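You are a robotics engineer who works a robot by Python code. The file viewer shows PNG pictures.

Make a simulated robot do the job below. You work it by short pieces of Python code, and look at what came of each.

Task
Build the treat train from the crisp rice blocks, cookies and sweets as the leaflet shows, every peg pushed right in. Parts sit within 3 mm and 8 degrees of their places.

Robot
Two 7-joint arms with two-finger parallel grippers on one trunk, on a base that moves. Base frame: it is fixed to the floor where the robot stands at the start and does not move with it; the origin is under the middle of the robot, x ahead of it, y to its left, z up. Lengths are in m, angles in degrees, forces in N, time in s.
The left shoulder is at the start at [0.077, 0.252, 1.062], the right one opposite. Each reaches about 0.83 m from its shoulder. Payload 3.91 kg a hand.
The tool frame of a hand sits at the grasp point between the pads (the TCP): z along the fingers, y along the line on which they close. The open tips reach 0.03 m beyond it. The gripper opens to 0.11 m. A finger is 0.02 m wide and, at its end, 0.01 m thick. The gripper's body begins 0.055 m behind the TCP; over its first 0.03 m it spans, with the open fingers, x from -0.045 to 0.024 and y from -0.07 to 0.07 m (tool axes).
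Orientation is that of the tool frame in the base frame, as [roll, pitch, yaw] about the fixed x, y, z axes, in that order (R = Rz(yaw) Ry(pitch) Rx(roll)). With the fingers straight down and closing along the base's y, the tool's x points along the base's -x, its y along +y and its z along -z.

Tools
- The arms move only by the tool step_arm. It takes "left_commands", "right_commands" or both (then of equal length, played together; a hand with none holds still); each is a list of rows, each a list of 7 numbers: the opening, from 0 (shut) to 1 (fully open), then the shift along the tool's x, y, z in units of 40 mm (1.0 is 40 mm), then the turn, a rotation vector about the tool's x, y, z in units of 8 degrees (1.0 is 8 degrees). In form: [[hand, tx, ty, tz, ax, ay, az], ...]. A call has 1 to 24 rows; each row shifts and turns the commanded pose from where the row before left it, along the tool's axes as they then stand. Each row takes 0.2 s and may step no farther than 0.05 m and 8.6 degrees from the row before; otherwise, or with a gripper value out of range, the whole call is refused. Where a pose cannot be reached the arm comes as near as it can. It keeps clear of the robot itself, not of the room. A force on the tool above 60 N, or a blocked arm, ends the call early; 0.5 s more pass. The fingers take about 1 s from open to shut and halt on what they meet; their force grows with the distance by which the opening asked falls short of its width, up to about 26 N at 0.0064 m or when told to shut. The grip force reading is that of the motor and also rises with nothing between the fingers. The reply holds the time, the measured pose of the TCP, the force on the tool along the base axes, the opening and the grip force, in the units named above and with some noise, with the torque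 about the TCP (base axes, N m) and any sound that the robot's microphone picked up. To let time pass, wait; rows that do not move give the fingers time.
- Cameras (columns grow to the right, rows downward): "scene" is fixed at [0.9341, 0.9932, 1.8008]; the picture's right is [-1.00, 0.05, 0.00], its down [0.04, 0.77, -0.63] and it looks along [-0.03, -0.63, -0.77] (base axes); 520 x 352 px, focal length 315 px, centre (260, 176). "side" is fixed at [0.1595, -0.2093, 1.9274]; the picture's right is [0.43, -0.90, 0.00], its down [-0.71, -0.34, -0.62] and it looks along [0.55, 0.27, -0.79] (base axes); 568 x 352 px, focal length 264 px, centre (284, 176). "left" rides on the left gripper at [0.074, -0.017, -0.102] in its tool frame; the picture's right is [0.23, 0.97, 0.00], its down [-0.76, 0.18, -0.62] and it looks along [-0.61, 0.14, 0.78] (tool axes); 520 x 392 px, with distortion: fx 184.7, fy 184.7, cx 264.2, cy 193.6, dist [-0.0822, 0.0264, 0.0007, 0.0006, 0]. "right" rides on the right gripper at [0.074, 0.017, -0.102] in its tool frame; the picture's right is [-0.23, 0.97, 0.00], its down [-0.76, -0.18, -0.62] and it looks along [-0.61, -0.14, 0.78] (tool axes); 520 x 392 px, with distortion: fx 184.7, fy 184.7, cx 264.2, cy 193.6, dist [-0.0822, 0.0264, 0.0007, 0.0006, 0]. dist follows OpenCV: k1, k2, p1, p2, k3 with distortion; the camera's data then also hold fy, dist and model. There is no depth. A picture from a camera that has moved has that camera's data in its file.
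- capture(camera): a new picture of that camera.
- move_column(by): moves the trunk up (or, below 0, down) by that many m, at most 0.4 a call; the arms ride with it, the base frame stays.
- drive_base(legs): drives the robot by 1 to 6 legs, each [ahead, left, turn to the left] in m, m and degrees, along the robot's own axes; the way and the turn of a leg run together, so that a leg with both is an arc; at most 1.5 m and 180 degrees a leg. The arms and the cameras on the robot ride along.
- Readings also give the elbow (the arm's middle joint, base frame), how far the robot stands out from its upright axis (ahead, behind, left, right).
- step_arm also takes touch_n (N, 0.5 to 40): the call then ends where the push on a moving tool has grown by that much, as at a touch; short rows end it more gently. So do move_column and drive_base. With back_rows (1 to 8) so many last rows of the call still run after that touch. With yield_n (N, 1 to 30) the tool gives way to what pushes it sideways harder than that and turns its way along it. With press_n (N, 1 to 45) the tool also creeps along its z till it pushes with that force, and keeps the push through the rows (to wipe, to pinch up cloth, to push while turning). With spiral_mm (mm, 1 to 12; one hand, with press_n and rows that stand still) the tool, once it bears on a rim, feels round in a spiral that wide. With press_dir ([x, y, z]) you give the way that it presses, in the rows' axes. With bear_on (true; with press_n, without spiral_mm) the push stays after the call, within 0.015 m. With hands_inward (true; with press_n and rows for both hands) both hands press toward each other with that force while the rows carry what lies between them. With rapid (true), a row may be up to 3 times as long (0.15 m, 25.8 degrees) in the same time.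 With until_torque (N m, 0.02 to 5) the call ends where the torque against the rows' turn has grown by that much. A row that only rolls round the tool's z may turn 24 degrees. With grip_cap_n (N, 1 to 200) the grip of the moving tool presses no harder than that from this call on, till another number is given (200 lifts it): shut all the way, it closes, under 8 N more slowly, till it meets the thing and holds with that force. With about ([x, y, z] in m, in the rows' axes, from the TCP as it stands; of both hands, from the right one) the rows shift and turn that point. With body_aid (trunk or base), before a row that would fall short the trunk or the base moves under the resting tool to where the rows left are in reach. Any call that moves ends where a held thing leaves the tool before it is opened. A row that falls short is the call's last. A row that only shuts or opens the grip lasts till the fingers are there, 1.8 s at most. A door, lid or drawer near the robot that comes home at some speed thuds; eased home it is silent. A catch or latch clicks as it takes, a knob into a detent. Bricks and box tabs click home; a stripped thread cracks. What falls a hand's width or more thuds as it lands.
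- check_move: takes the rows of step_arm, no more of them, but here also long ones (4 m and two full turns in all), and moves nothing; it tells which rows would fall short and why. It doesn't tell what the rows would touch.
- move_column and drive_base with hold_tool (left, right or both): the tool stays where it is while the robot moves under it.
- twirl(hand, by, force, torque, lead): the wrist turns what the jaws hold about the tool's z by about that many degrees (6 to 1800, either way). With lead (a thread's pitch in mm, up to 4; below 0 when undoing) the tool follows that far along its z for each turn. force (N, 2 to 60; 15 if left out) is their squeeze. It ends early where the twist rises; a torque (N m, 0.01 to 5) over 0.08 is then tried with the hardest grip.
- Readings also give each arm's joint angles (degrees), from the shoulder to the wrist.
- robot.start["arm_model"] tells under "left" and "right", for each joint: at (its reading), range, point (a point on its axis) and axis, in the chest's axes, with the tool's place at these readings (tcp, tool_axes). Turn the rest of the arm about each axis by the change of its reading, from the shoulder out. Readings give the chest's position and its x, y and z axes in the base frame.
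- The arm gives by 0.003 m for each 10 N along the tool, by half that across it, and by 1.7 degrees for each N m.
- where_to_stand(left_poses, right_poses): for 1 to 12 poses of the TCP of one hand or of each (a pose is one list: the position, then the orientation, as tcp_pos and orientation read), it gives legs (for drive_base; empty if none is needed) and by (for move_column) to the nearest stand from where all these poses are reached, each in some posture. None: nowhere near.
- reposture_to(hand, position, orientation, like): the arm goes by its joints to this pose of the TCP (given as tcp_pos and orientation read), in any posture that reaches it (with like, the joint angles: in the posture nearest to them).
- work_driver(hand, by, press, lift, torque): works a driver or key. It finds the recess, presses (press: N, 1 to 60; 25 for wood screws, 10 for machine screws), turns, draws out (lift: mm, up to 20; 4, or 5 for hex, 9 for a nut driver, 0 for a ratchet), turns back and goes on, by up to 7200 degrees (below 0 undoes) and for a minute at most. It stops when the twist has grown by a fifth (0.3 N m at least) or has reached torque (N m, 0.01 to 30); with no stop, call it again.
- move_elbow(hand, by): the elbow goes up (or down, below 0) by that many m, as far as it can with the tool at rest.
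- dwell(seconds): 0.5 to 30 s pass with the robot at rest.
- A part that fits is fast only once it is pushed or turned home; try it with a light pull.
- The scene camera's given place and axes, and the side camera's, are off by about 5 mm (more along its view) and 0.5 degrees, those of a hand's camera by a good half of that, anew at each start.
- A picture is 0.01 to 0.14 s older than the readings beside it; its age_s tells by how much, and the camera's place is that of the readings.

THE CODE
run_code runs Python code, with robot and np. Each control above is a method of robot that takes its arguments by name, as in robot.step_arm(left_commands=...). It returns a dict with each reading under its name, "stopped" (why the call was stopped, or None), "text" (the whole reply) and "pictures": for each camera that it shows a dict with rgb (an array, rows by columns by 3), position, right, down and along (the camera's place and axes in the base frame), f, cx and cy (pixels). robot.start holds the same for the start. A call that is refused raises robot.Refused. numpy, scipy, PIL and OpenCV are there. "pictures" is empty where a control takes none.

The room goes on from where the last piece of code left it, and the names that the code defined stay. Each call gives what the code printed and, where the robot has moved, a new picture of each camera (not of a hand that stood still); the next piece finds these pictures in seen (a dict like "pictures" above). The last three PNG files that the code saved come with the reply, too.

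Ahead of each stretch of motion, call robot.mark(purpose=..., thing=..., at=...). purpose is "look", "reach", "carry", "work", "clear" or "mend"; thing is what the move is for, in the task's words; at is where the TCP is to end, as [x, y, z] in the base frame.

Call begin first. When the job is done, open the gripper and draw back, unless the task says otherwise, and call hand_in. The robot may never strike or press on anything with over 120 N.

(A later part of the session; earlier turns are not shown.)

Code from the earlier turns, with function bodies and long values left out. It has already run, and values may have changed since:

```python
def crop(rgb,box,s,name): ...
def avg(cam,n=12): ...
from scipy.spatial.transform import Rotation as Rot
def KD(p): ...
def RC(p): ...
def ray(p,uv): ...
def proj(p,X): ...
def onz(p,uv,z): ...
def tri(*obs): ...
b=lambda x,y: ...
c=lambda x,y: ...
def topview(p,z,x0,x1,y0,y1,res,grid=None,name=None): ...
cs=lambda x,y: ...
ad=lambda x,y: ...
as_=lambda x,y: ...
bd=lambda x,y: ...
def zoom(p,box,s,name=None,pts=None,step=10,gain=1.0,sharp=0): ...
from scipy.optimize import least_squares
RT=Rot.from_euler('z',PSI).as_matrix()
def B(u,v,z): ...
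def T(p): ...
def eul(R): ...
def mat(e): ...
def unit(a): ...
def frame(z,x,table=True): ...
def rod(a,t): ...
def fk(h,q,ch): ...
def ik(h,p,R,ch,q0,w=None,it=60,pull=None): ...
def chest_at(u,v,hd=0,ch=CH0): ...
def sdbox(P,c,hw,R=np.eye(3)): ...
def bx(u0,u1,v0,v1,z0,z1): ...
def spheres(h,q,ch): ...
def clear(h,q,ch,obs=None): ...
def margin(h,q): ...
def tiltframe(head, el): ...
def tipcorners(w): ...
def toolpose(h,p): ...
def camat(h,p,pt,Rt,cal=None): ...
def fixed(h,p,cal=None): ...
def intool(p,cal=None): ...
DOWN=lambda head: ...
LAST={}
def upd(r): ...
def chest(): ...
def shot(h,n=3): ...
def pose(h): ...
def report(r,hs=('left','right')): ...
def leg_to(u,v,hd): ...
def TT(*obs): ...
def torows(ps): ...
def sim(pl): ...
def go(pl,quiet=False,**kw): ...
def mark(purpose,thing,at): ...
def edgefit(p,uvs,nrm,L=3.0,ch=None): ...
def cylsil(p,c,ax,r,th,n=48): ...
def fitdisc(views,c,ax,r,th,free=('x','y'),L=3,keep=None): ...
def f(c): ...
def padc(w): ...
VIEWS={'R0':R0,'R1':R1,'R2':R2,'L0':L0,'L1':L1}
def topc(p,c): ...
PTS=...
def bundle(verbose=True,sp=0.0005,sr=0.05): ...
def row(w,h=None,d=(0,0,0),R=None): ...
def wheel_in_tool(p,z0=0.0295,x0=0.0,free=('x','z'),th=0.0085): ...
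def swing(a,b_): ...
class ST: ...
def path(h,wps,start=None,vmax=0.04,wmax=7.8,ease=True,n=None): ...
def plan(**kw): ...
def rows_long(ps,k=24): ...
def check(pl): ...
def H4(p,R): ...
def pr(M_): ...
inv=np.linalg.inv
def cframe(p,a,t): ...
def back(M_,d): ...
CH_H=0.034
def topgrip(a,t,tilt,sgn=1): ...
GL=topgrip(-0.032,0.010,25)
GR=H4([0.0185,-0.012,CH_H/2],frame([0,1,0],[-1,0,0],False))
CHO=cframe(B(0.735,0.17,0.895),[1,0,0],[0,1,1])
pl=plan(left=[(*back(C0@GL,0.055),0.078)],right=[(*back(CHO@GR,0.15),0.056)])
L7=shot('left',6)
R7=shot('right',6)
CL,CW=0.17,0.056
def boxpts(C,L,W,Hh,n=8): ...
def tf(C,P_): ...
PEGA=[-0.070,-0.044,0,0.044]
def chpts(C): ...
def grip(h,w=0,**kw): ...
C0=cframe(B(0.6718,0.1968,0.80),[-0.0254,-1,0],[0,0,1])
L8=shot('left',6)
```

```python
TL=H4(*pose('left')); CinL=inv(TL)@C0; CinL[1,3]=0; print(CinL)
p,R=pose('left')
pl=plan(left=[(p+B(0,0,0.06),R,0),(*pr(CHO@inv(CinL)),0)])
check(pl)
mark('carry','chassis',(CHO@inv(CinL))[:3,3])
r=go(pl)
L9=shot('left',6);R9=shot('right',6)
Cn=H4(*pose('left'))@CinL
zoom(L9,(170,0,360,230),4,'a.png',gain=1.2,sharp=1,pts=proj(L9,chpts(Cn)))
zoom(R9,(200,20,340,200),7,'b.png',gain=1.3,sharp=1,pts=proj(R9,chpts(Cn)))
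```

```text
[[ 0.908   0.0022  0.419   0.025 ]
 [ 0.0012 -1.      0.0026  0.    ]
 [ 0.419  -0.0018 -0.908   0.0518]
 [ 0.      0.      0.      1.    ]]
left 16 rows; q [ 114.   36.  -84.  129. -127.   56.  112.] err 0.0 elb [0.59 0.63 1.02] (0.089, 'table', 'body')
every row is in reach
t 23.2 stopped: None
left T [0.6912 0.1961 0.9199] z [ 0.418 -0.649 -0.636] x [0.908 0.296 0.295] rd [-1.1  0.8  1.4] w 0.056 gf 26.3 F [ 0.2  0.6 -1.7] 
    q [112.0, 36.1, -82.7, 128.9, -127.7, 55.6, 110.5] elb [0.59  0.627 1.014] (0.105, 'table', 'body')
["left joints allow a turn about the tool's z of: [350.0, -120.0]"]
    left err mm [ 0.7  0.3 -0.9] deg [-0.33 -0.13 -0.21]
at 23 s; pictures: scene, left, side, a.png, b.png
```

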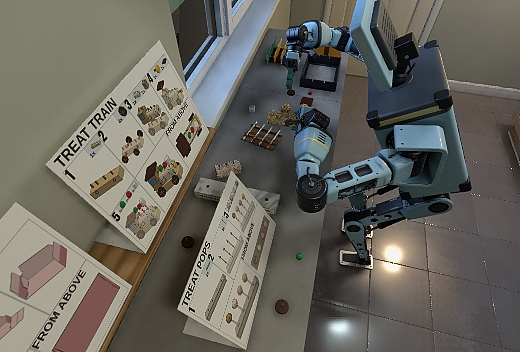

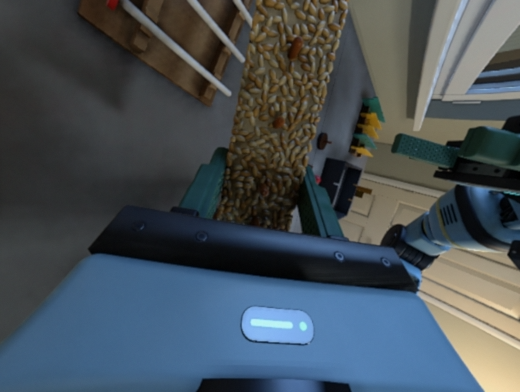

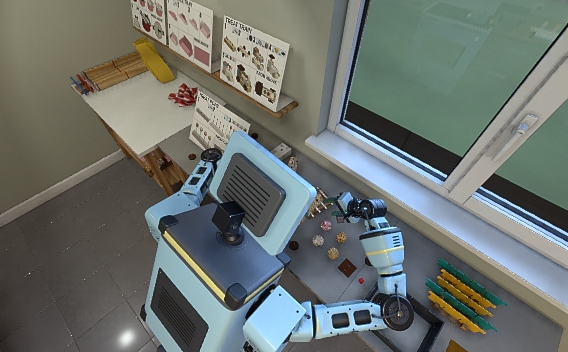

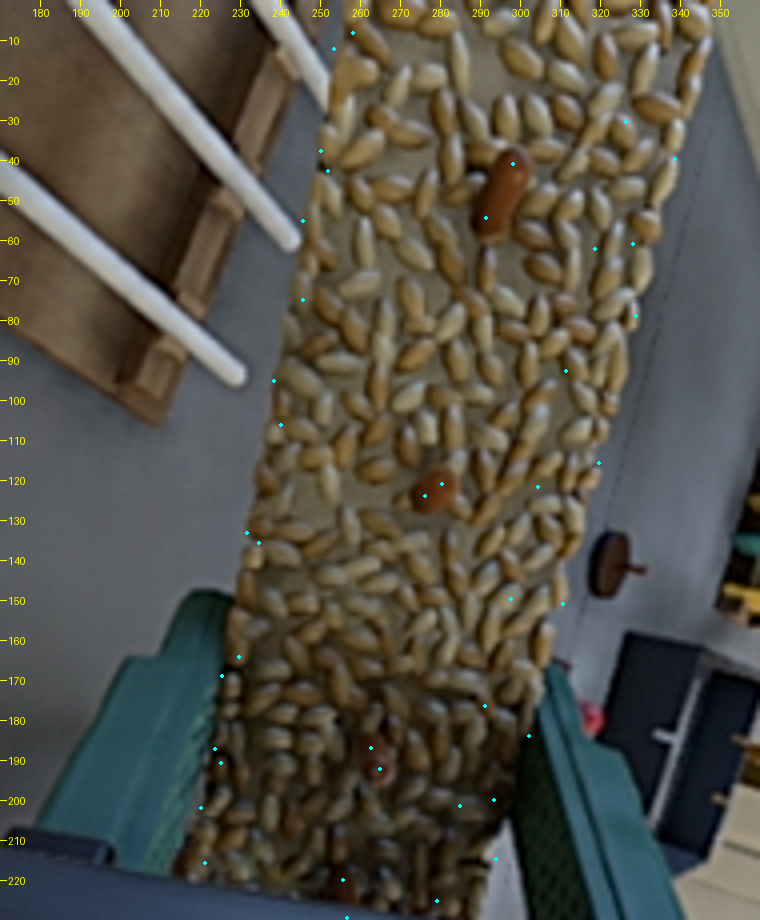

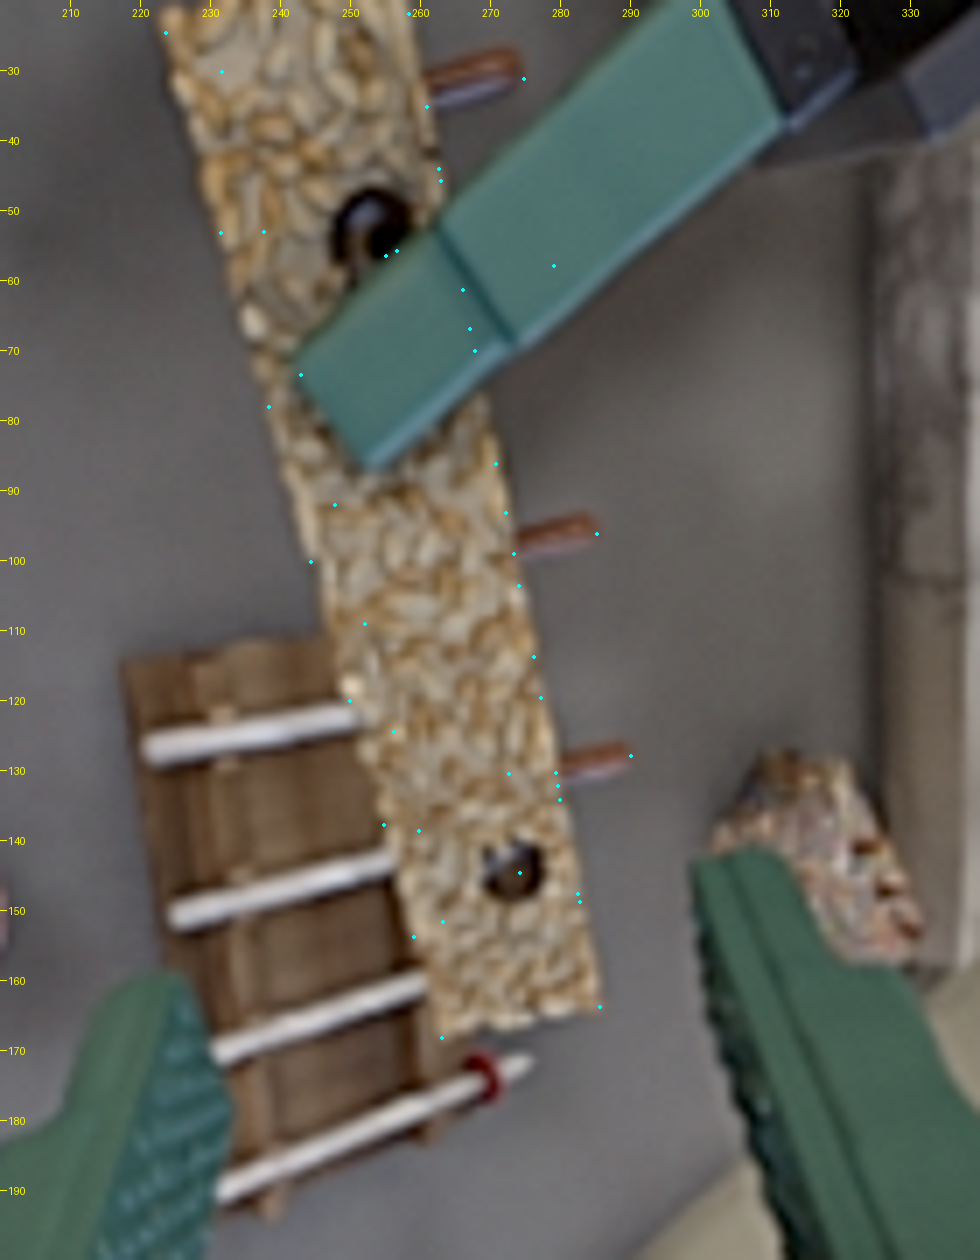

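```python
def fitpose(M0,obs,sp=0.003,sr=2.0,extra=None,verbose=True,wts=None):
    """obs: (view, model point or function of extra params, uv)"""
    k0=np.array([e[0] for e in extra]) if extra else np.zeros(0); ks=np.array([e[1] for e in extra]) if extra else np.zeros(0)
    def Mx(x): return M0@H4(x[:3],Rot.from_rotvec(x[3:6]).as_matrix())
    def f(x):
        M_=Mx(x); o=[(proj(p,tf(M_,[m(x[6:]) if callable(m) else m]))-np.array(uv))/0.5 for p,m,uv in obs]
        return np.concatenate(o+[x[:3]/sp,x[3:6]/np.radians(sr),(x[6:]-k0)/ks])
    s=least_squares(f,np.r_[np.zeros(6),k0],x_scale=1e-3,loss='soft_l1')
    if verbose: print('d mm',(s.x[:3]*1000).round(1),'deg',np.degrees(s.x[3:6]).round(2),'extra',s.x[6:],'res',(s.fun[:2*len(obs)]*0.5).round(1))
    return Mx(s.x)
pm=lambda i:(lambda k:[PEGA[i],0,k[2]+0.008])
obs=[(R9,lambda k:[-k[0],-0.028,k[1]],(253,52.5)),(R9,lambda k:[k[0],-0.028,k[1]],(273.3,144.3)),(R9,pm(0),(268,30.8)),(R9,pm(2),(279.3,96.2)),(R9,pm(3),(285,128.6)),
(L9,pm(3),(295.2,47.6)),(L9,pm(2),(278.6,122.3)),(L9,pm(1),(264.3,189.5)),(R9,lambda k:[0.085,-0.028,0],(262.7,167.6)),(R9,lambda k:[0.085,-0.028,k[2]],(285.8,163.8))]
Cn=fitpose(Cn,obs,extra=[(0.052,0.003),(0.0235,0.003),(0.034,0.003)])
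pl=plan(right=[(*pr(Cn@GR),0.056)],vmax=0.035); check(pl)
```

```text
d mm [-0.3  0.9  0.1] deg [ 1.39 -0.01  0.  ] extra [0.0552 0.0227 0.0346] res [-0.   0.6  0.4  2.5  0.5  2.   0.5  1.1  0.2  0.4 -0.2  0.5 -0.   0.7 -0.3  0.6  0.   0.3 -0.1 -0.2]
right 6 rows; q [ 109.   36.  -75.  102.  -77.   58. -121.] err 0.0 elb [ 0.59 -0.22  1.  ] (0.109, 'table', 'body')
every row is in reach
at 23 s; pictures: scene, side
```

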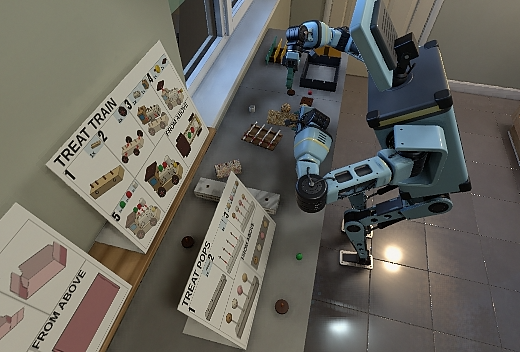

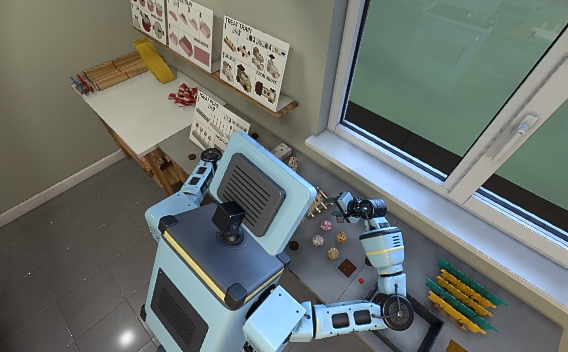

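```python
VIEWS.update(L9=L9,R9=R9)
PTS['q4']={'L9':(295.2,47.6),'R9':(285,128.6)};PTS['q3']={'L9':(278.6,122.3),'R9':(279.3,96.2)}
X=bundle(verbose=True)
Cn=H4(*pose('left'))@CinL
print('pegs in C',tf(inv(Cn),[X['q4'],X['q3']]))
pl=plan(right=[(*pr(Cn@H4([0,0,0.0005],np.eye(3))@GR),0.054)],vmax=0.035)
mark('reach','chassis',(Cn@GR)[:3,3])
r=go(pl)
L10=shot('left',4);R10=shot('right',4)
zoom(L10,(170,0,360,230),4,'a.png',gain=1.2,sharp=1,pts=proj(L10,chpts(H4(*pose('left'))@CinL)))
zoom(R10,(190,0,350,230),5,'b.png',gain=1.3,sharp=1,pts=proj(R10,chpts(H4(*pose('left'))@CinL)))
```

```text
left [ 2.516   0.8617 -1.6325] [ 0.3116 -0.1796  0.1057]
right [-2.0018 -0.512  -0.7207] [-0.2138 -0.3145 -0.1094]
wB [ 0.5839 -0.1098  0.8056] 0.24
rh1 [ 0.6644 -0.0935  0.811 ] 0.19
rh2 [ 0.6903 -0.0961  0.811 ] 0.33
chF [0.6419 0.1462 0.8261] 0.12
p4 [0.6704 0.1525 0.8417] 0.31
p3 [0.6716 0.1973 0.8427] 0.56
p2 [0.6728 0.241  0.8427] 0.13
p1 [0.6733 0.2672 0.8419] 0.19
wB2 [0.6007 0.137  0.8063] 0.77
lamp [0.5792 0.2752 0.8128] 0.02
q4 [0.7792 0.1998 0.9244] 0.13
q3 [0.7351 0.2002 0.9243] 0.48
left 0.11 [-0.2 -0.7 -0.3  0.1  0.2 -0.   0.5  0.1]
right 0.11 [ 0.  -0.2  0.4  0.2  0.3  0.2  0.3 -0.1]
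right 0.066 [-0.3 -0.4 -0.1  0.5 -0.2 -0.1 -0.3 -0.6]
pegs in C [[ 0.0435 -0.0002  0.0424]
 [-0.0005 -0.0001  0.0425]]
t 24.9 stopped: None
right T [0.7539 0.1767 0.9171] z [ 0.007  0.703 -0.711] x [-1.     0.007 -0.002] rd [-1.2 -0.4 -3.4] w 0.0536 gf 0.0 F [-0.4 -0.   0. ] 
    q [110.0, 35.3, -75.4, 101.6, -78.2, 58.9, -119.2] elb [ 0.596 -0.219  1.003] (0.112, 'table', 'body')
["right joints allow a turn about the tool's z of: [360.0, -50.0]"]
    right err mm [-0.2  2.8  1.8] deg [ 0.01  0.01 -0.2 ]
at 25 s; pictures: scene, right, side, a.png, b.png
```

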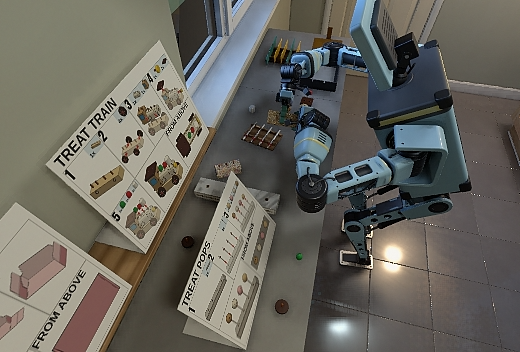

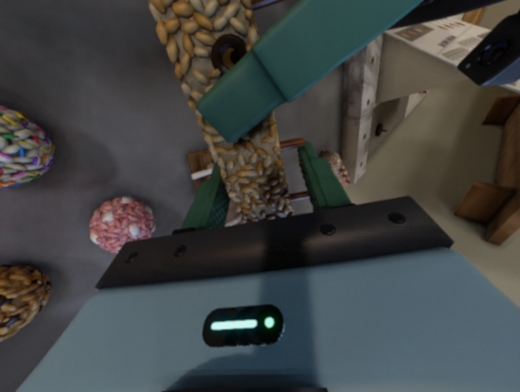

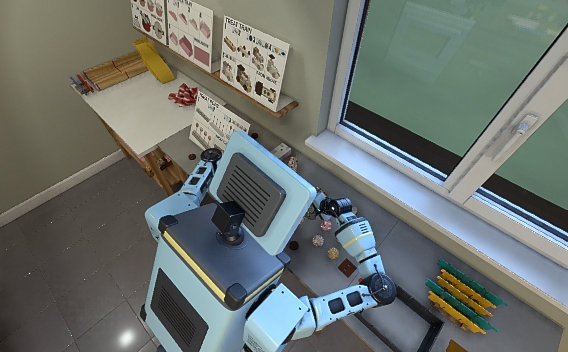

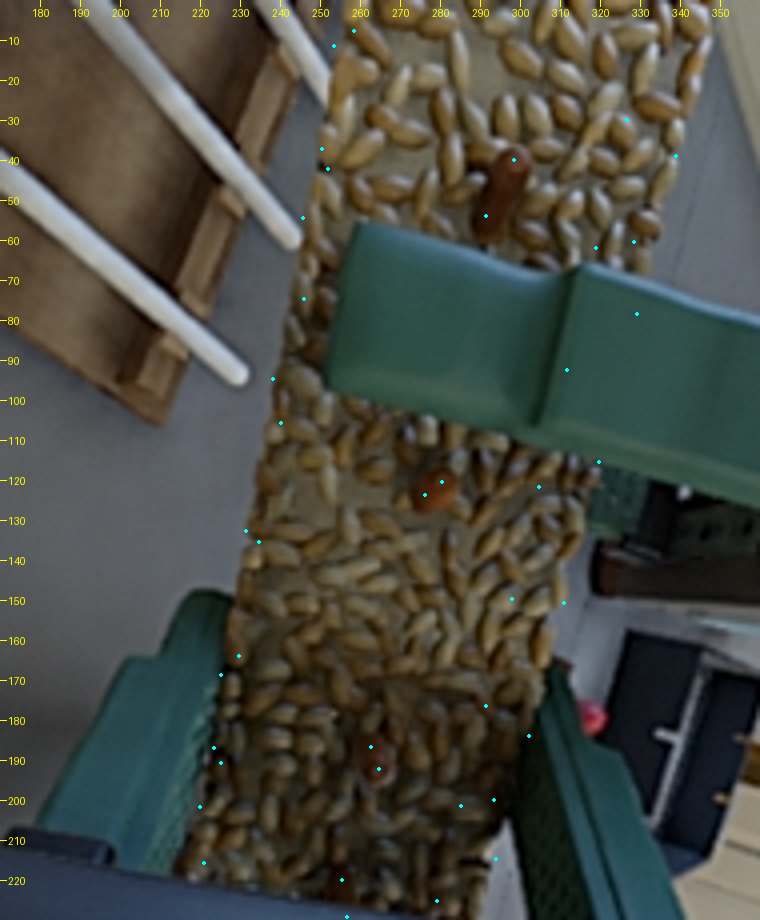

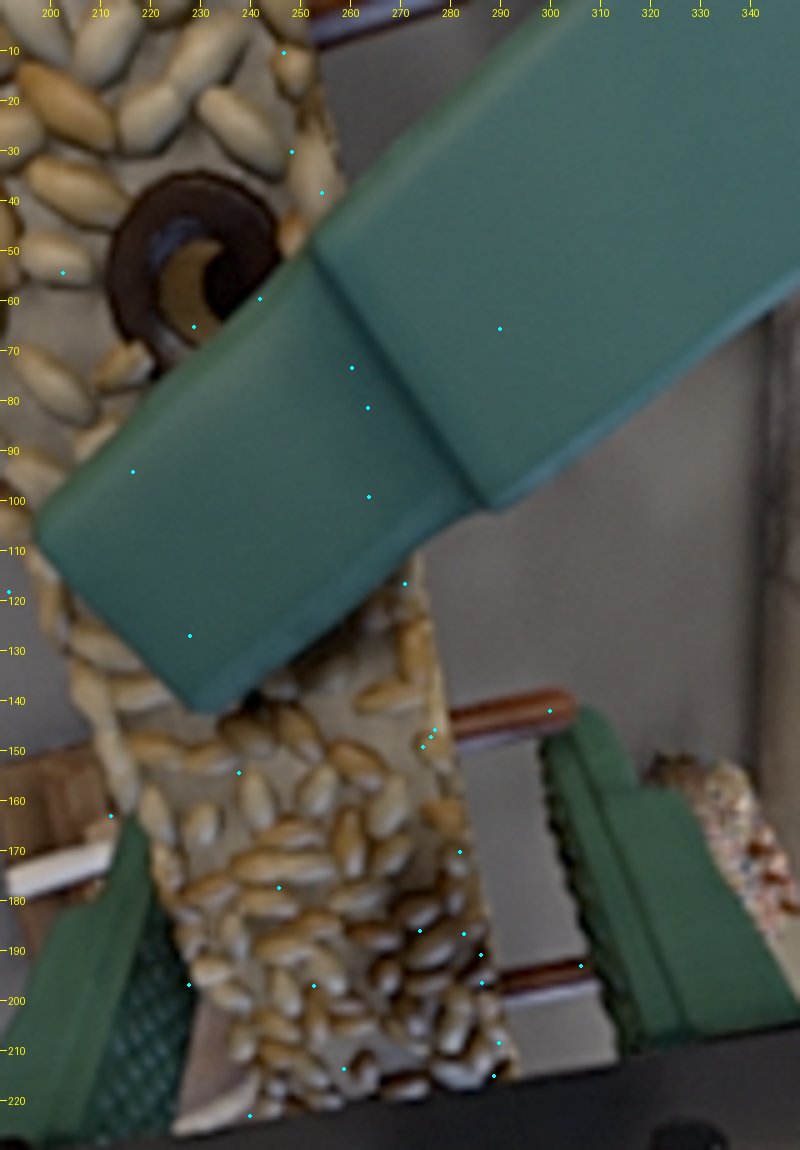

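```python
LOG3=[]
def report(r,hs=('left','right')):
    print('t',r.get('clock'),'stopped:',r['stopped'])
    for h in hs:
        if h+'_tcp_pos' not in r: continue
        p,R=pose(h); q=np.array(r[h+'_joint angles']); pf,Rf,_,_=fk(h,q,chest()); d=np.array(r[h+'_tcp_pos'])-p
        LOG3.append((h,p,np.array(r[h+'_tcp_pos']),pf))
        print(h,'T',T(p),'z',T(R[:,2]).round(3),'x',T(R[:,0]).round(3),'rd',T(d*1000).round(1),'fk',T((pf-p)*1000).round(1),'w',r[h+'_gripper_width'],'gf',r[h+'_finger_force'],'F',T(r[h+'_ft_force']).round(1),'M',T(r[h+'_torque']).round(2),'\n    q',q,'elb',T(r[h+'_elbow']).round(3),clear(h,q,chest()))
    extra=[l for l in r['text'].split('\n') if not l.startswith(('left_','right_','clock','trunk travel','robot x','stands out','chest ','left joints allow','right joints allow','stopped in'))]
    if extra: print(extra)
mark('reach','chassis',(Cn@GR)[:3,3])
r=upd(robot.step_arm(right_commands=[[0.042/0.11,0,-0.0013/0.04,0,0,0,0],row(0)])); report(r)
mark('clear','chassis',back(H4(*pose('left')),0.08)[0])
r=grip('left',0.078)
TLn=H4(*pose('left'))
LW=(B(0.70,0.36,1.0),frame([0,-1,-0.15],[1,0,0]))
pl=plan(left=[(*back(TLn,0.07),0.078),(*LW,0.056)]); check(pl)
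```

```text
t 25.6 stopped: None
left T [0.6905 0.1963 0.9206] z [ 0.417 -0.645 -0.641] x [0.909 0.294 0.296] rd [-0.2  0.4 -1. ] fk [-0.1  0.4 -0.2] w 0.056 gf 25.9 F [ 0.8  0.6 -0.5] M [ 0.09  0.05 -0.02] 
    q [ 112.1   36.   -82.8  128.8 -127.5   55.8  110.3] elb [0.591 0.626 1.011] (0.105, 'table', 'body')
right T [0.7544 0.1743 0.9146] z [ 0.004  0.706 -0.708] x [-1.     0.006 -0.   ] rd [-0.6  0.6 -0.7] fk [-0.5  1.2 -0.2] w 0.0337 gf 26.1 F [ 0.2 -1.1 -0.1] M [-0.12 -0.01  0.01] 
    q [ 109.7   35.6  -75.2  101.6  -78.1   58.8 -119.6] elb [ 0.595 -0.22   1.004] (0.111, 'table', 'body')
t 26.2 stopped: None
left T [0.6906 0.1961 0.9208] z [ 0.418 -0.645 -0.64 ] x [0.909 0.294 0.297] rd [-0.2  0.4 -0.9] fk [ 0.5  0.9 -0.5] w 0.0778 gf 0.0 F [ 0.4 -0.4  0.5] M [-0.06  0.02  0.03] 
    q [ 112.1   36.   -82.8  128.7 -127.5   55.8  110.3] elb [0.589 0.626 1.012] (0.104, 'table', 'body')
left 9 rows; q [ 91.  64. -58. 113. -31.  48.  20.] err 0.0 elb [0.46 0.74 0.99] (0.072, 'leaflet', 'wrist')
every row is in reach
at 26 s; pictures: scene, right, left, side
```

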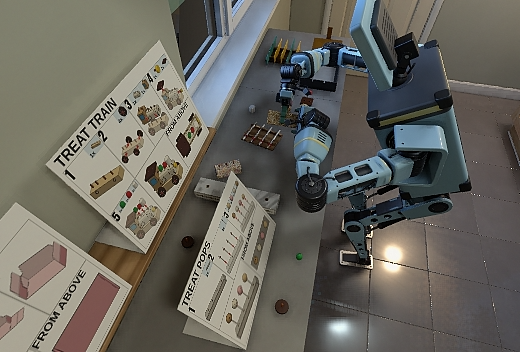

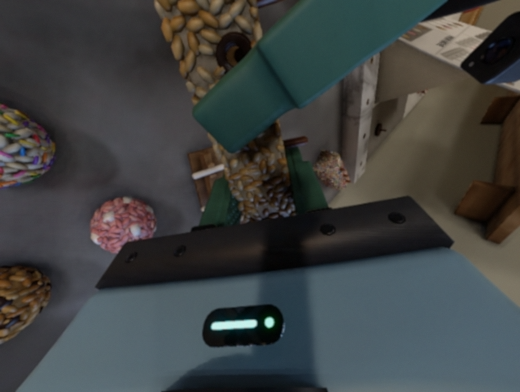

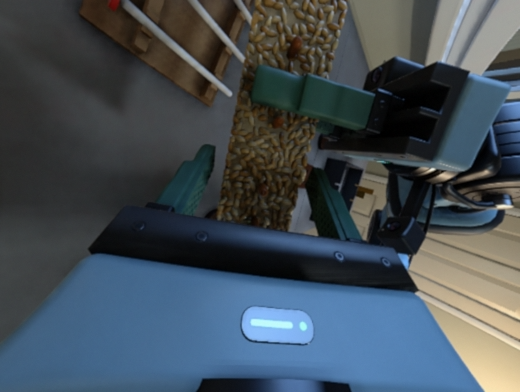

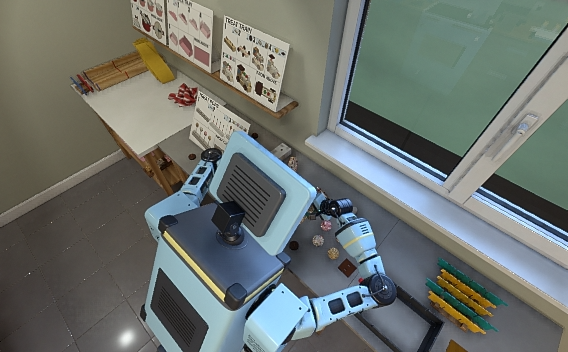

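```python
CinR=inv(H4(*pose('right')))@H4(*pose('left'))@CinL; print(CinR)
mark('clear','chassis',LW[0])
r=go(pl)
R11=shot('right',6);L11=shot('left',6)
zoom(R11,(140,0,330,230),5,'a.png',gain=1.3,sharp=1,pts=proj(intool(R11),chpts(CinR)))
zoom(L11,(200,90,380,230),6,'b.png',gain=1.3,sharp=1,pts=proj(L11,chpts(H4(*pose('right'))@CinR)))
```

```text
[[-1.      0.0005  0.0023  0.0185]
 [ 0.0023 -0.0013  1.     -0.0172]
 [ 0.0005  1.      0.0013  0.0102]
 [ 0.      0.      0.      1.    ]]
t 28.5 stopped: None
left T [0.7008 0.3593 1.0008] z [ 0.006 -0.989 -0.146] x [1.    0.006 0.   ] rd [-0.5 -0.2 -1.2] fk [ 0.1 -1.   0.5] w 0.056 gf 0.1 F [-0.5 -0.7 -0.3] M [-0.02  0.02 -0.01] 
    q [ 89.4  63.1 -55.2 113.2 -31.9  48.6  21.2] elb [0.464 0.738 0.981] (0.073, 'leaflet', 'wrist')
    left err mm [ 0.8 -0.7  0.8] deg [-0.15 -0.03  0.33]
at 28 s; pictures: scene, left, side, a.png, b.png
```

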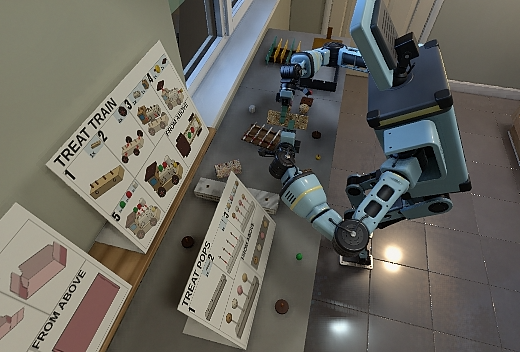

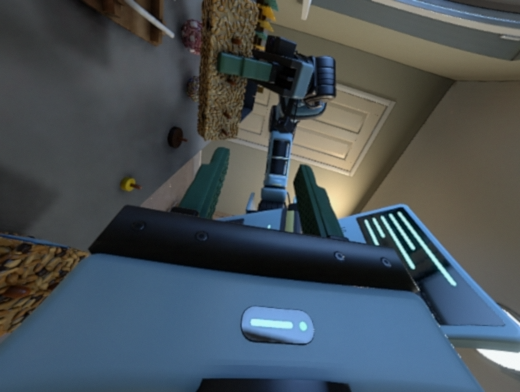

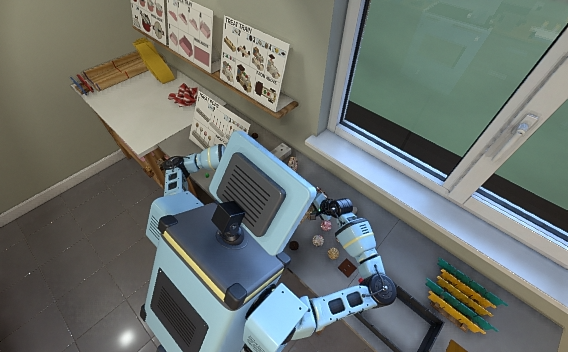

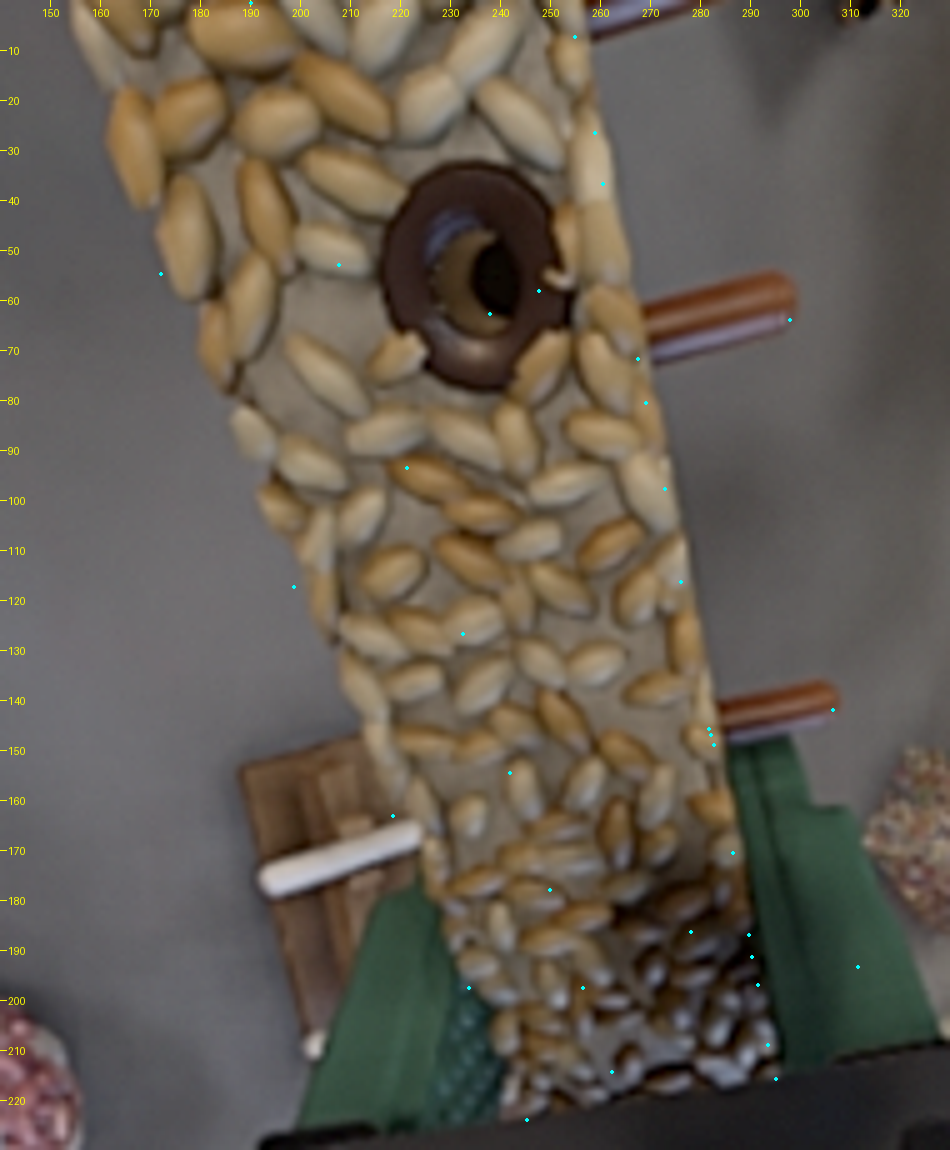

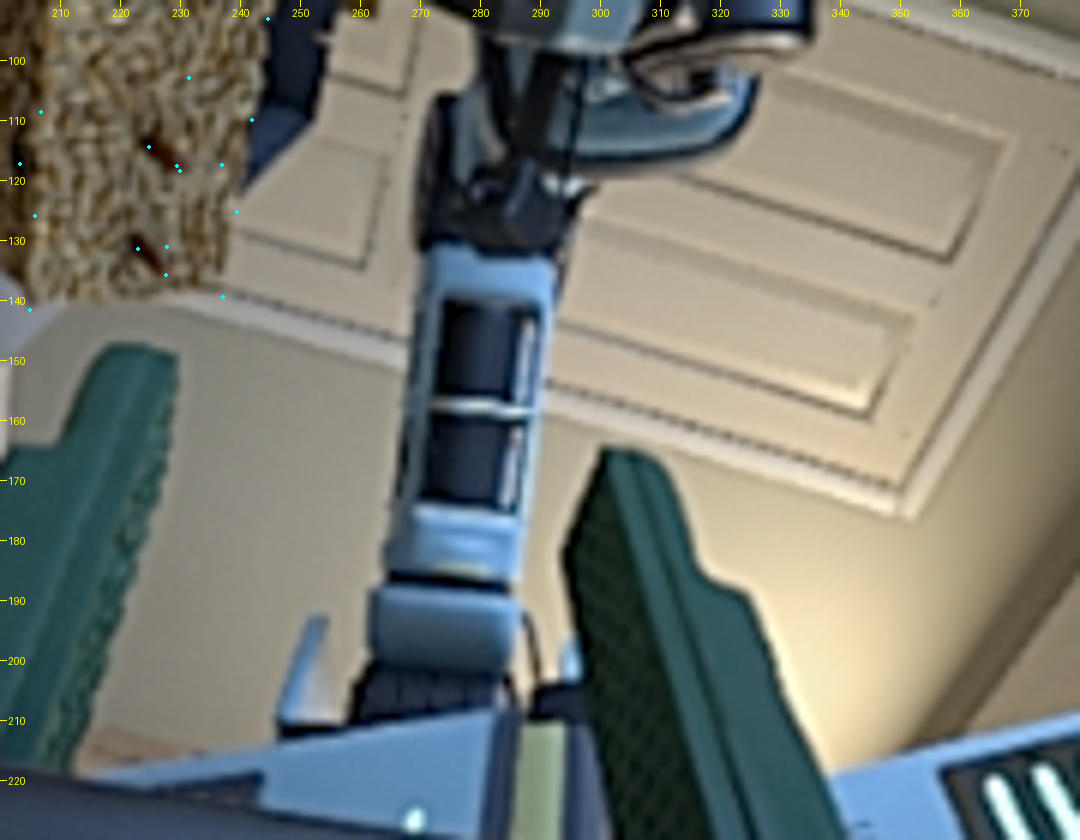

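```python
t11=intool(R11)
for z in(-0.0178,-0.0188): print('hole',onz(t11,(235,55),z))
print('p2',onz(t11,(285,62.8),0.0102),'p3',onz(t11,(295,141.8),0.0102),'tips',onz(t11,(299.3,59),0.0102),onz(t11,(308,140.5),0.0102))
print('edges',[onz(t11,uv,-0.0178) for uv in[(258,5),(295,214),(157,8),(243,218)]])
C9=H4(L9['tp'],L9['tR'])@CinL
print('holes from R9 in C',[tf(inv(C9),[onz(camat('right',R9,*pr(inv(C9@H4([0,0,0],frame([0,1,0],[1,0,0],False)))@H4(R9['tp'],R9['tR']))),uv,-0.028)]) if 0 else onz(camat('right',R9,*pr(inv(C9@H4([0,0,0],frame([0,1,0],[1,0,0],False)))@H4(R9['tp'],R9['tR']))),uv,-0.028) for uv in[(253,52.5),(273.3,144.3),(262.7,167.6),(285.8,163.8)]])
print('pegs from R9',[onz(camat('right',R9,*pr(inv(C9@H4([0,0,0],frame([0,1,0],[1,0,0],False)))@H4(R9['tp'],R9['tR']))),uv,0) for uv in[(268,30.8),(279.3,96.2),(285,128.6)]])
print(T(X['wB2']))
```

```text
hole [ 0.0733  0.0059 -0.0178]
hole [ 0.0733  0.006  -0.0188]
p2 [0.0646 0.0263 0.0102] p3 [0.0204 0.0255 0.0102] tips [0.0647 0.0336 0.0102] [0.0195 0.0338 0.0102]
edges [array([ 0.0848,  0.0177, -0.0178]), array([-0.0161,  0.0171, -0.0178]), array([ 0.0921, -0.0157, -0.0178]), array([-0.0118, -0.017 , -0.0178])]
holes from R9 in C [array([-0.0558, -0.0224, -0.028 ]), array([ 0.0513, -0.0223, -0.028 ]), array([ 0.0838,  0.0004, -0.028 ]), array([ 0.0853, -0.0342, -0.028 ])]
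pegs from R9 [array([-0.0719, -0.0428,  0.    ]), array([-0.0015, -0.0425,  0.    ]), array([ 0.0434, -0.0425,  0.    ])]
[0.6007 0.137  0.8063]
at 28 s; pictures: none, as the robot has not moved
```

```python
CinR=H4([0.020,-0.0169,0.0102],np.array([[-1,0,0],[0,0,1],[0,1,0.]]))
HA,HT=0.0533,0.0227
pl=plan(right=[(B(0.615,0.100,0.905),DOWN(0),0)]); check(pl)
mark('carry','chassis onto first cookie wheel',B(0.5674,0.1312,0.85))
r=go(pl)
R12=shot('right',6)
cB,r_,th_,e=fitdisc([R12],B(0.6007,0.137,0.8005),[0,0,1],0.021,0.0095,free=('x','y')); print(T(cB),e)
zoom(R12,(240,60,380,210),7,'a.png',gain=1.4,sharp=1,pts=np.vstack([cylsil(R12,cB,[0,0,1],0.021,0.0095)[0],proj(R12,[cB+[0,0,0.0095],cB+[0,0,0.027]])]))
```

```text
right 8 rows; q [128.  33. -89. 127. -84.  90. -86.] err 0.0 elb [ 0.61 -0.21  1.09] (0.114, 'table', 'body')
every row is in reach
t 30.5 stopped: None
right T [0.6149 0.0984 0.9055] z [ 0.004 -0.004 -1.   ] x [-1.    -0.006 -0.004] rd [ 0.7 -0.9 -0.4] fk [ 1.1 -1.6  0.6] w 0.0337 gf 25.7 F [-0.2  0.7 -0.4] M [-0.01 -0.08  0.03] 
    q [128.6  33.7 -89.7 127.  -83.9  90.2 -86.8] elb [ 0.603 -0.212  1.094] (0.161, 'table', 'body')
    right err mm [-0.1 -1.6  0.5] deg [-0.21 -0.25  0.37]
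[0.601  0.1386 0.8005] 0.17095470403228422
at 31 s; pictures: scene, right, side, a.png
```

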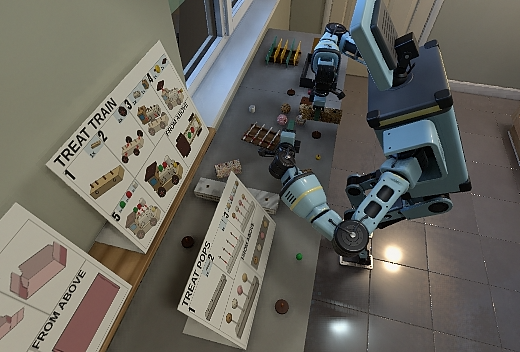

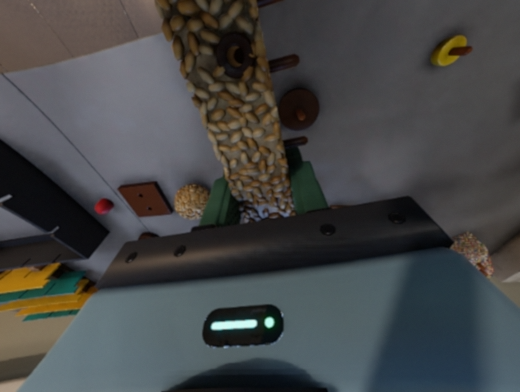

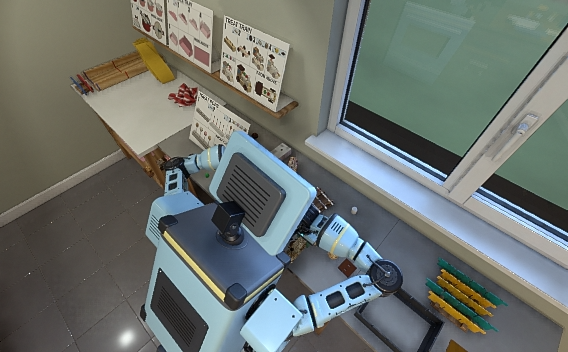

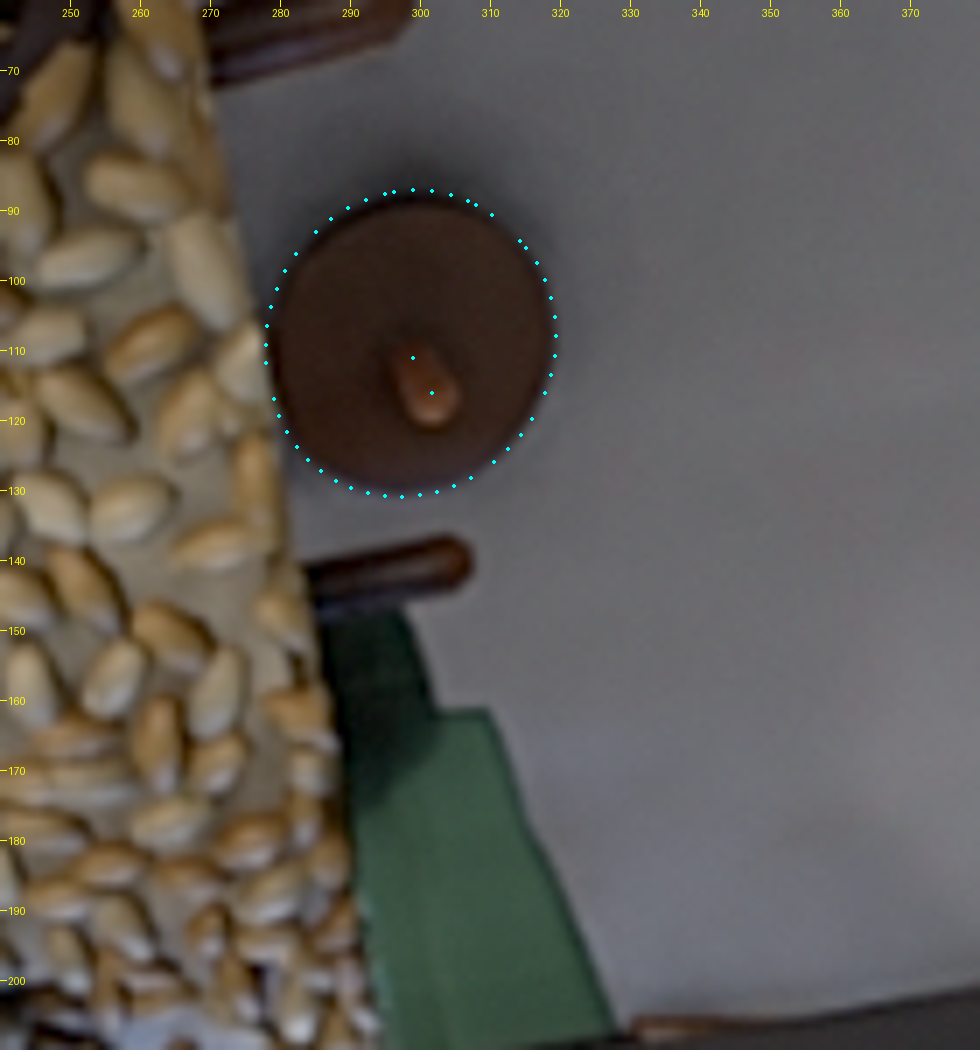

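```python
def rel(h,d,n,w=0,quiet=False,**kw):
    p,R=pose(h); r=upd(robot.step_arm(**{h+'_commands':[row(w,d=np.array(d)/n,R=R)]*n},**kw))
    if not quiet: report(r,[h])
    return r
R=DOWN(0); hole=CinR[:3,:3]@[HA,0.028,HT]+CinR[:3,3]; print(hole)
tgt=cB+[0,0,0.034]-R@hole
go(plan(right=[(tgt+[0,0,0.012],R,0),(tgt,R,0)],vmax=0.025))
mark('work','first cookie wheel',tgt-[0,0,0.025])
r=rel('right',[0,0,-0.028],10,touch_n=4)
L13=shot('left',6)
Cn=H4(*pose('right'))@CinR
uv=proj(L13,cB); zoom(L13,(uv[0]-40,uv[1]-30,uv[0]+60,uv[1]+70),9,'a.png',gain=1.4,sharp=1,pts=np.vstack([cylsil(L13,cB,[0,0,1],0.021,0.0095,16)[0],proj(L13,chpts(Cn))]))
```

```text
[-0.0333  0.0058  0.0382]
t 31.9 stopped: None
right T [0.5691 0.1326 0.8732] z [-0.004  0.001 -1.   ] x [-1.     0.003  0.004] rd [-0.4  0.7 -1.5] fk [ 0.2  1.1 -1.9] w 0.0337 gf 26.5 F [ 0.2 -0.4  0.7] M [-0.   -0.03 -0.02] 
    q [124.8  26.3 -92.9 131.5 -89.2  87.1 -74.4] elb [ 0.623 -0.17   1.076] (0.126, 'table', 'body')
    right err mm [ 1.4 -0.2  0.5] deg [ 0.04  0.21 -0.19]
t 33.1 stopped: stopped in row 4 (right hand): the force on the tool changed by as much as was asked; the commanded pose now lies on the row's line, as far along as the tool got
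right T [0.5692 0.1348 0.8696] z [-0.003  0.002 -1.   ] x [-1.     0.004  0.003] rd [-0.7  0.6 -0.7] fk [ 0.7  0.2 -0.5] w 0.0337 gf 25.8 F [-0.4  0.4  1. ] M [-0.01 -0.06 -0.03] 
    q [124.5  26.1 -93.1 131.4 -89.9  87.  -74.3] elb [ 0.619 -0.168  1.072] (0.124, 'table', 'body')
at 33 s; pictures: scene, right, side, a.png
```

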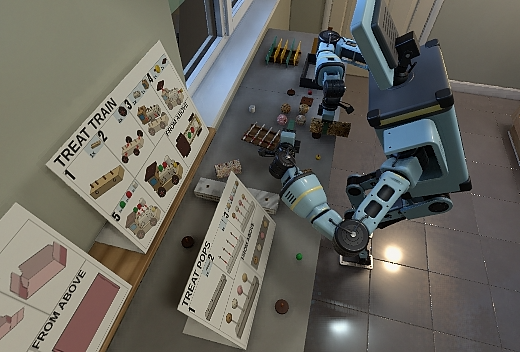

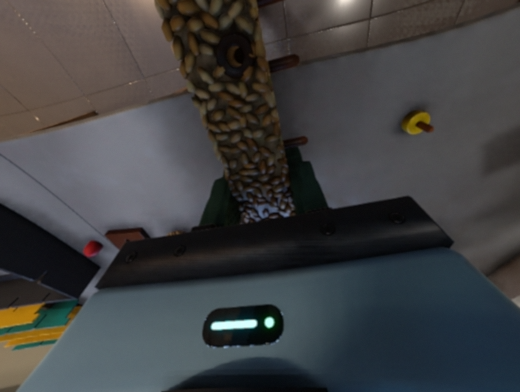

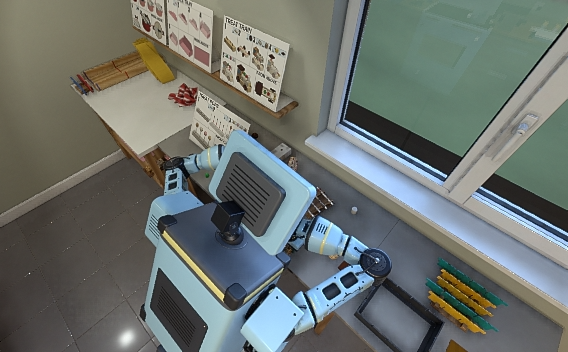

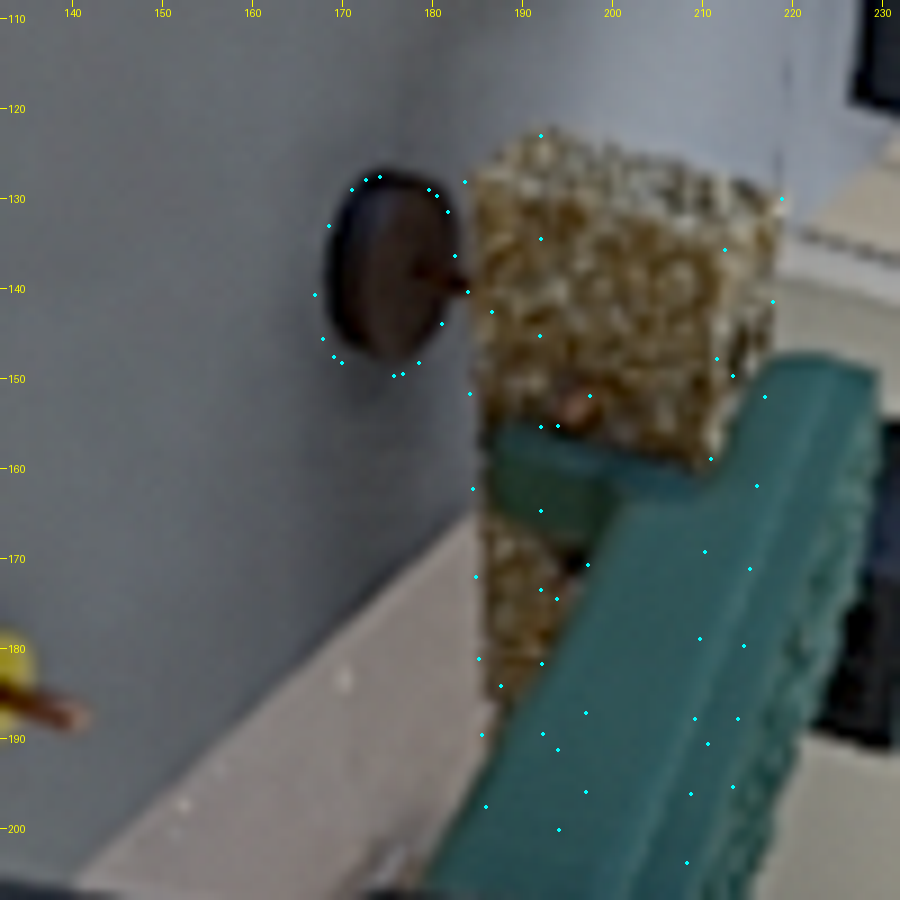

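```python
report(r)
print('robot',T([*LAST['robot x, y, heading'][:2],0]),LAST['robot x, y, heading'][2],T(LAST['chest position']))
R13=shot('right',6)
for nm,p in(('L11',L11),('L13',L13)):
    c_,r_,th_,e=fitdisc([p],cB,[0,0,1],0.021,0.0095,free=('x','y')); print(nm,T(c_),e,T(p['tp']))
for nm,p in(('R12',R12),('R13',R13)):
    c_,r_,th_,e=fitdisc([p],B(0.579,0.2755,0.8005),[0,0,1],0.0115,0.0095,free=('x','y','r')); print('lamp',nm,T(c_),r_,e)
zoom(R13,(140,0,330,230),5,'a.png',gain=1.6,sharp=1,pts=proj(intool(R13),chpts(CinR)))
```

```text
t 33.1 stopped: stopped in row 4 (right hand): the force on the tool changed by as much as was asked; the commanded pose now lies on the row's line, as far along as the tool got
left T [0.7009 0.3593 1.0006] z [ 0.006 -0.989 -0.147] x [1.    0.006 0.   ] rd [-0.4 -0.1 -1.2] fk [-0.5  0.2 -0.7] w 0.056 gf 0.1 F [ 0.9 -0.4  0.2] M [0.01 0.02 0.03] 
    q [ 87.3  62.4 -53.2 113.  -33.4  49.1  22. ] elb [0.461 0.736 0.977] (0.072, 'leaflet', 'wrist')
right T [0.5692 0.1348 0.8696] z [-0.003  0.002 -1.   ] x [-1.     0.004  0.003] rd [-0.7  0.6 -0.7] fk [ 0.7  0.2 -0.5] w 0.0337 gf 25.8 F [-0.4  0.4  1. ] M [-0.01 -0.06 -0.03] 
    q [124.5  26.1 -93.1 131.4 -89.9  87.  -74.3] elb [ 0.619 -0.168  1.072] (0.124, 'table', 'body')
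robot [0.2315 0.2001 0.    ] -16.0 [0.2922 0.2012 1.0742]
L11 [0.6022 0.1355 0.8005] 0.12020476291293117 [0.7008 0.3593 1.0008]
L13 [0.6024 0.1355 0.8005] 0.18939434598390437 [0.7009 0.3593 1.0006]
lamp R12 [0.5783 0.2771 0.8005] 0.00967315336544262 0.1480319434784253
lamp R13 [0.5787 0.2773 0.8005] 0.009674933984485743 0.17165423256118353
at 33 s; pictures: a.png
```

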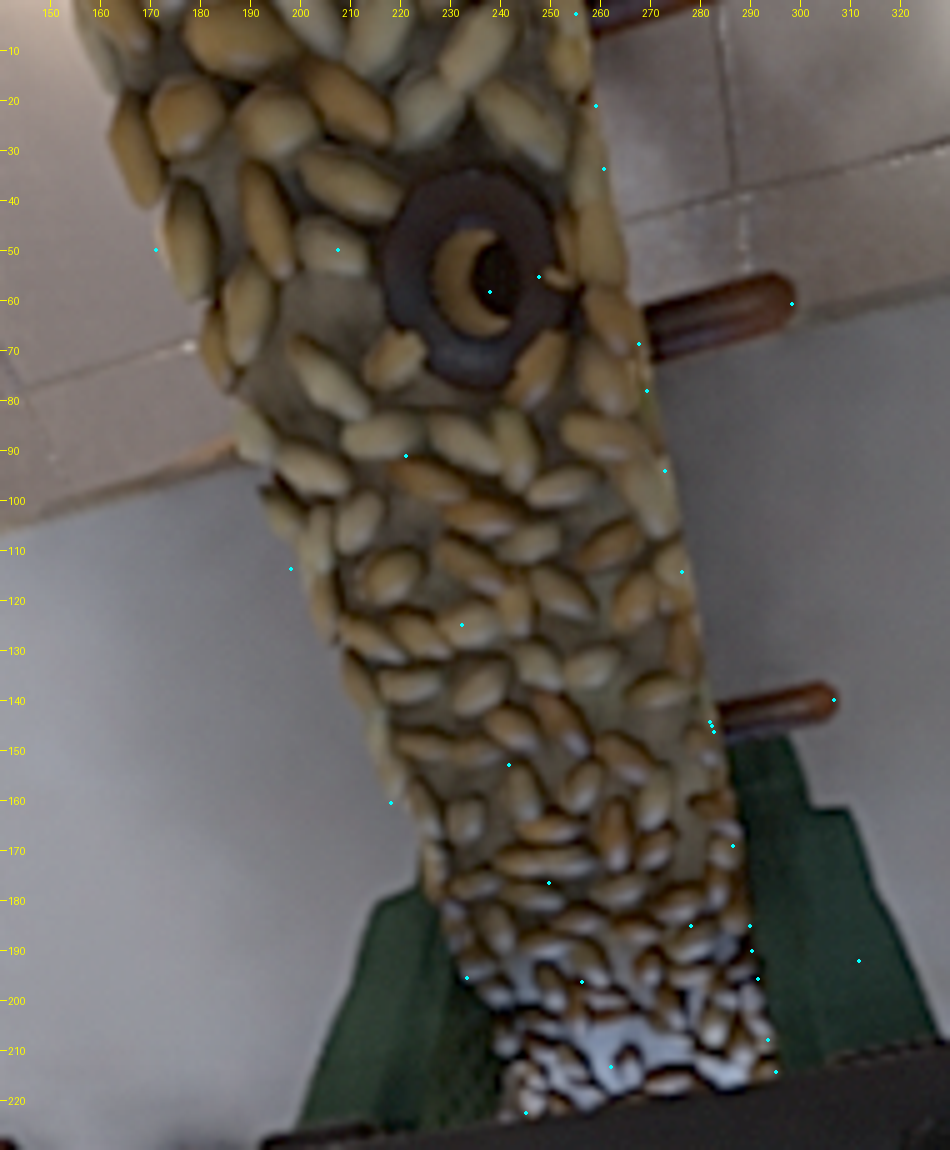

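```python
def holeerr(h,holeT,target):
    p,R=pose(h); e=target-(p+R@holeT); return e
e=holeerr('right',hole,cB); print(T(e))
p,R=pose('right')
mark('work','first cookie wheel',tgt-[0,0,0.025])
r=upd(robot.step_arm(right_commands=[row(0,d=[0,0,0.001],R=R),row(0,d=[e[0],e[1],0],R=R)])); report(r,['right'])
print('err',T(holeerr('right',hole,cB))*1000)
```

```text
[-0.0014 -0.002  -0.0308]
t 33.9 stopped: None
right T [0.5677 0.1327 0.8714] z [-0.004  0.002 -1.   ] x [-1.     0.004  0.004] rd [-0.6 -0.7 -0.8] fk [-0.5 -0.3 -1.9] w 0.0337 gf 25.8 F [ 0.1 -0.3  0.5] M [-0.01 -0.01  0.01] 
    q [124.5  26.5 -93.  132.  -89.6  87.1 -74.1] elb [ 0.62  -0.17   1.076] (0.124, 'table', 'body')
err [  0.1139   0.1337 -32.5468]
at 34 s; pictures: scene, side
```

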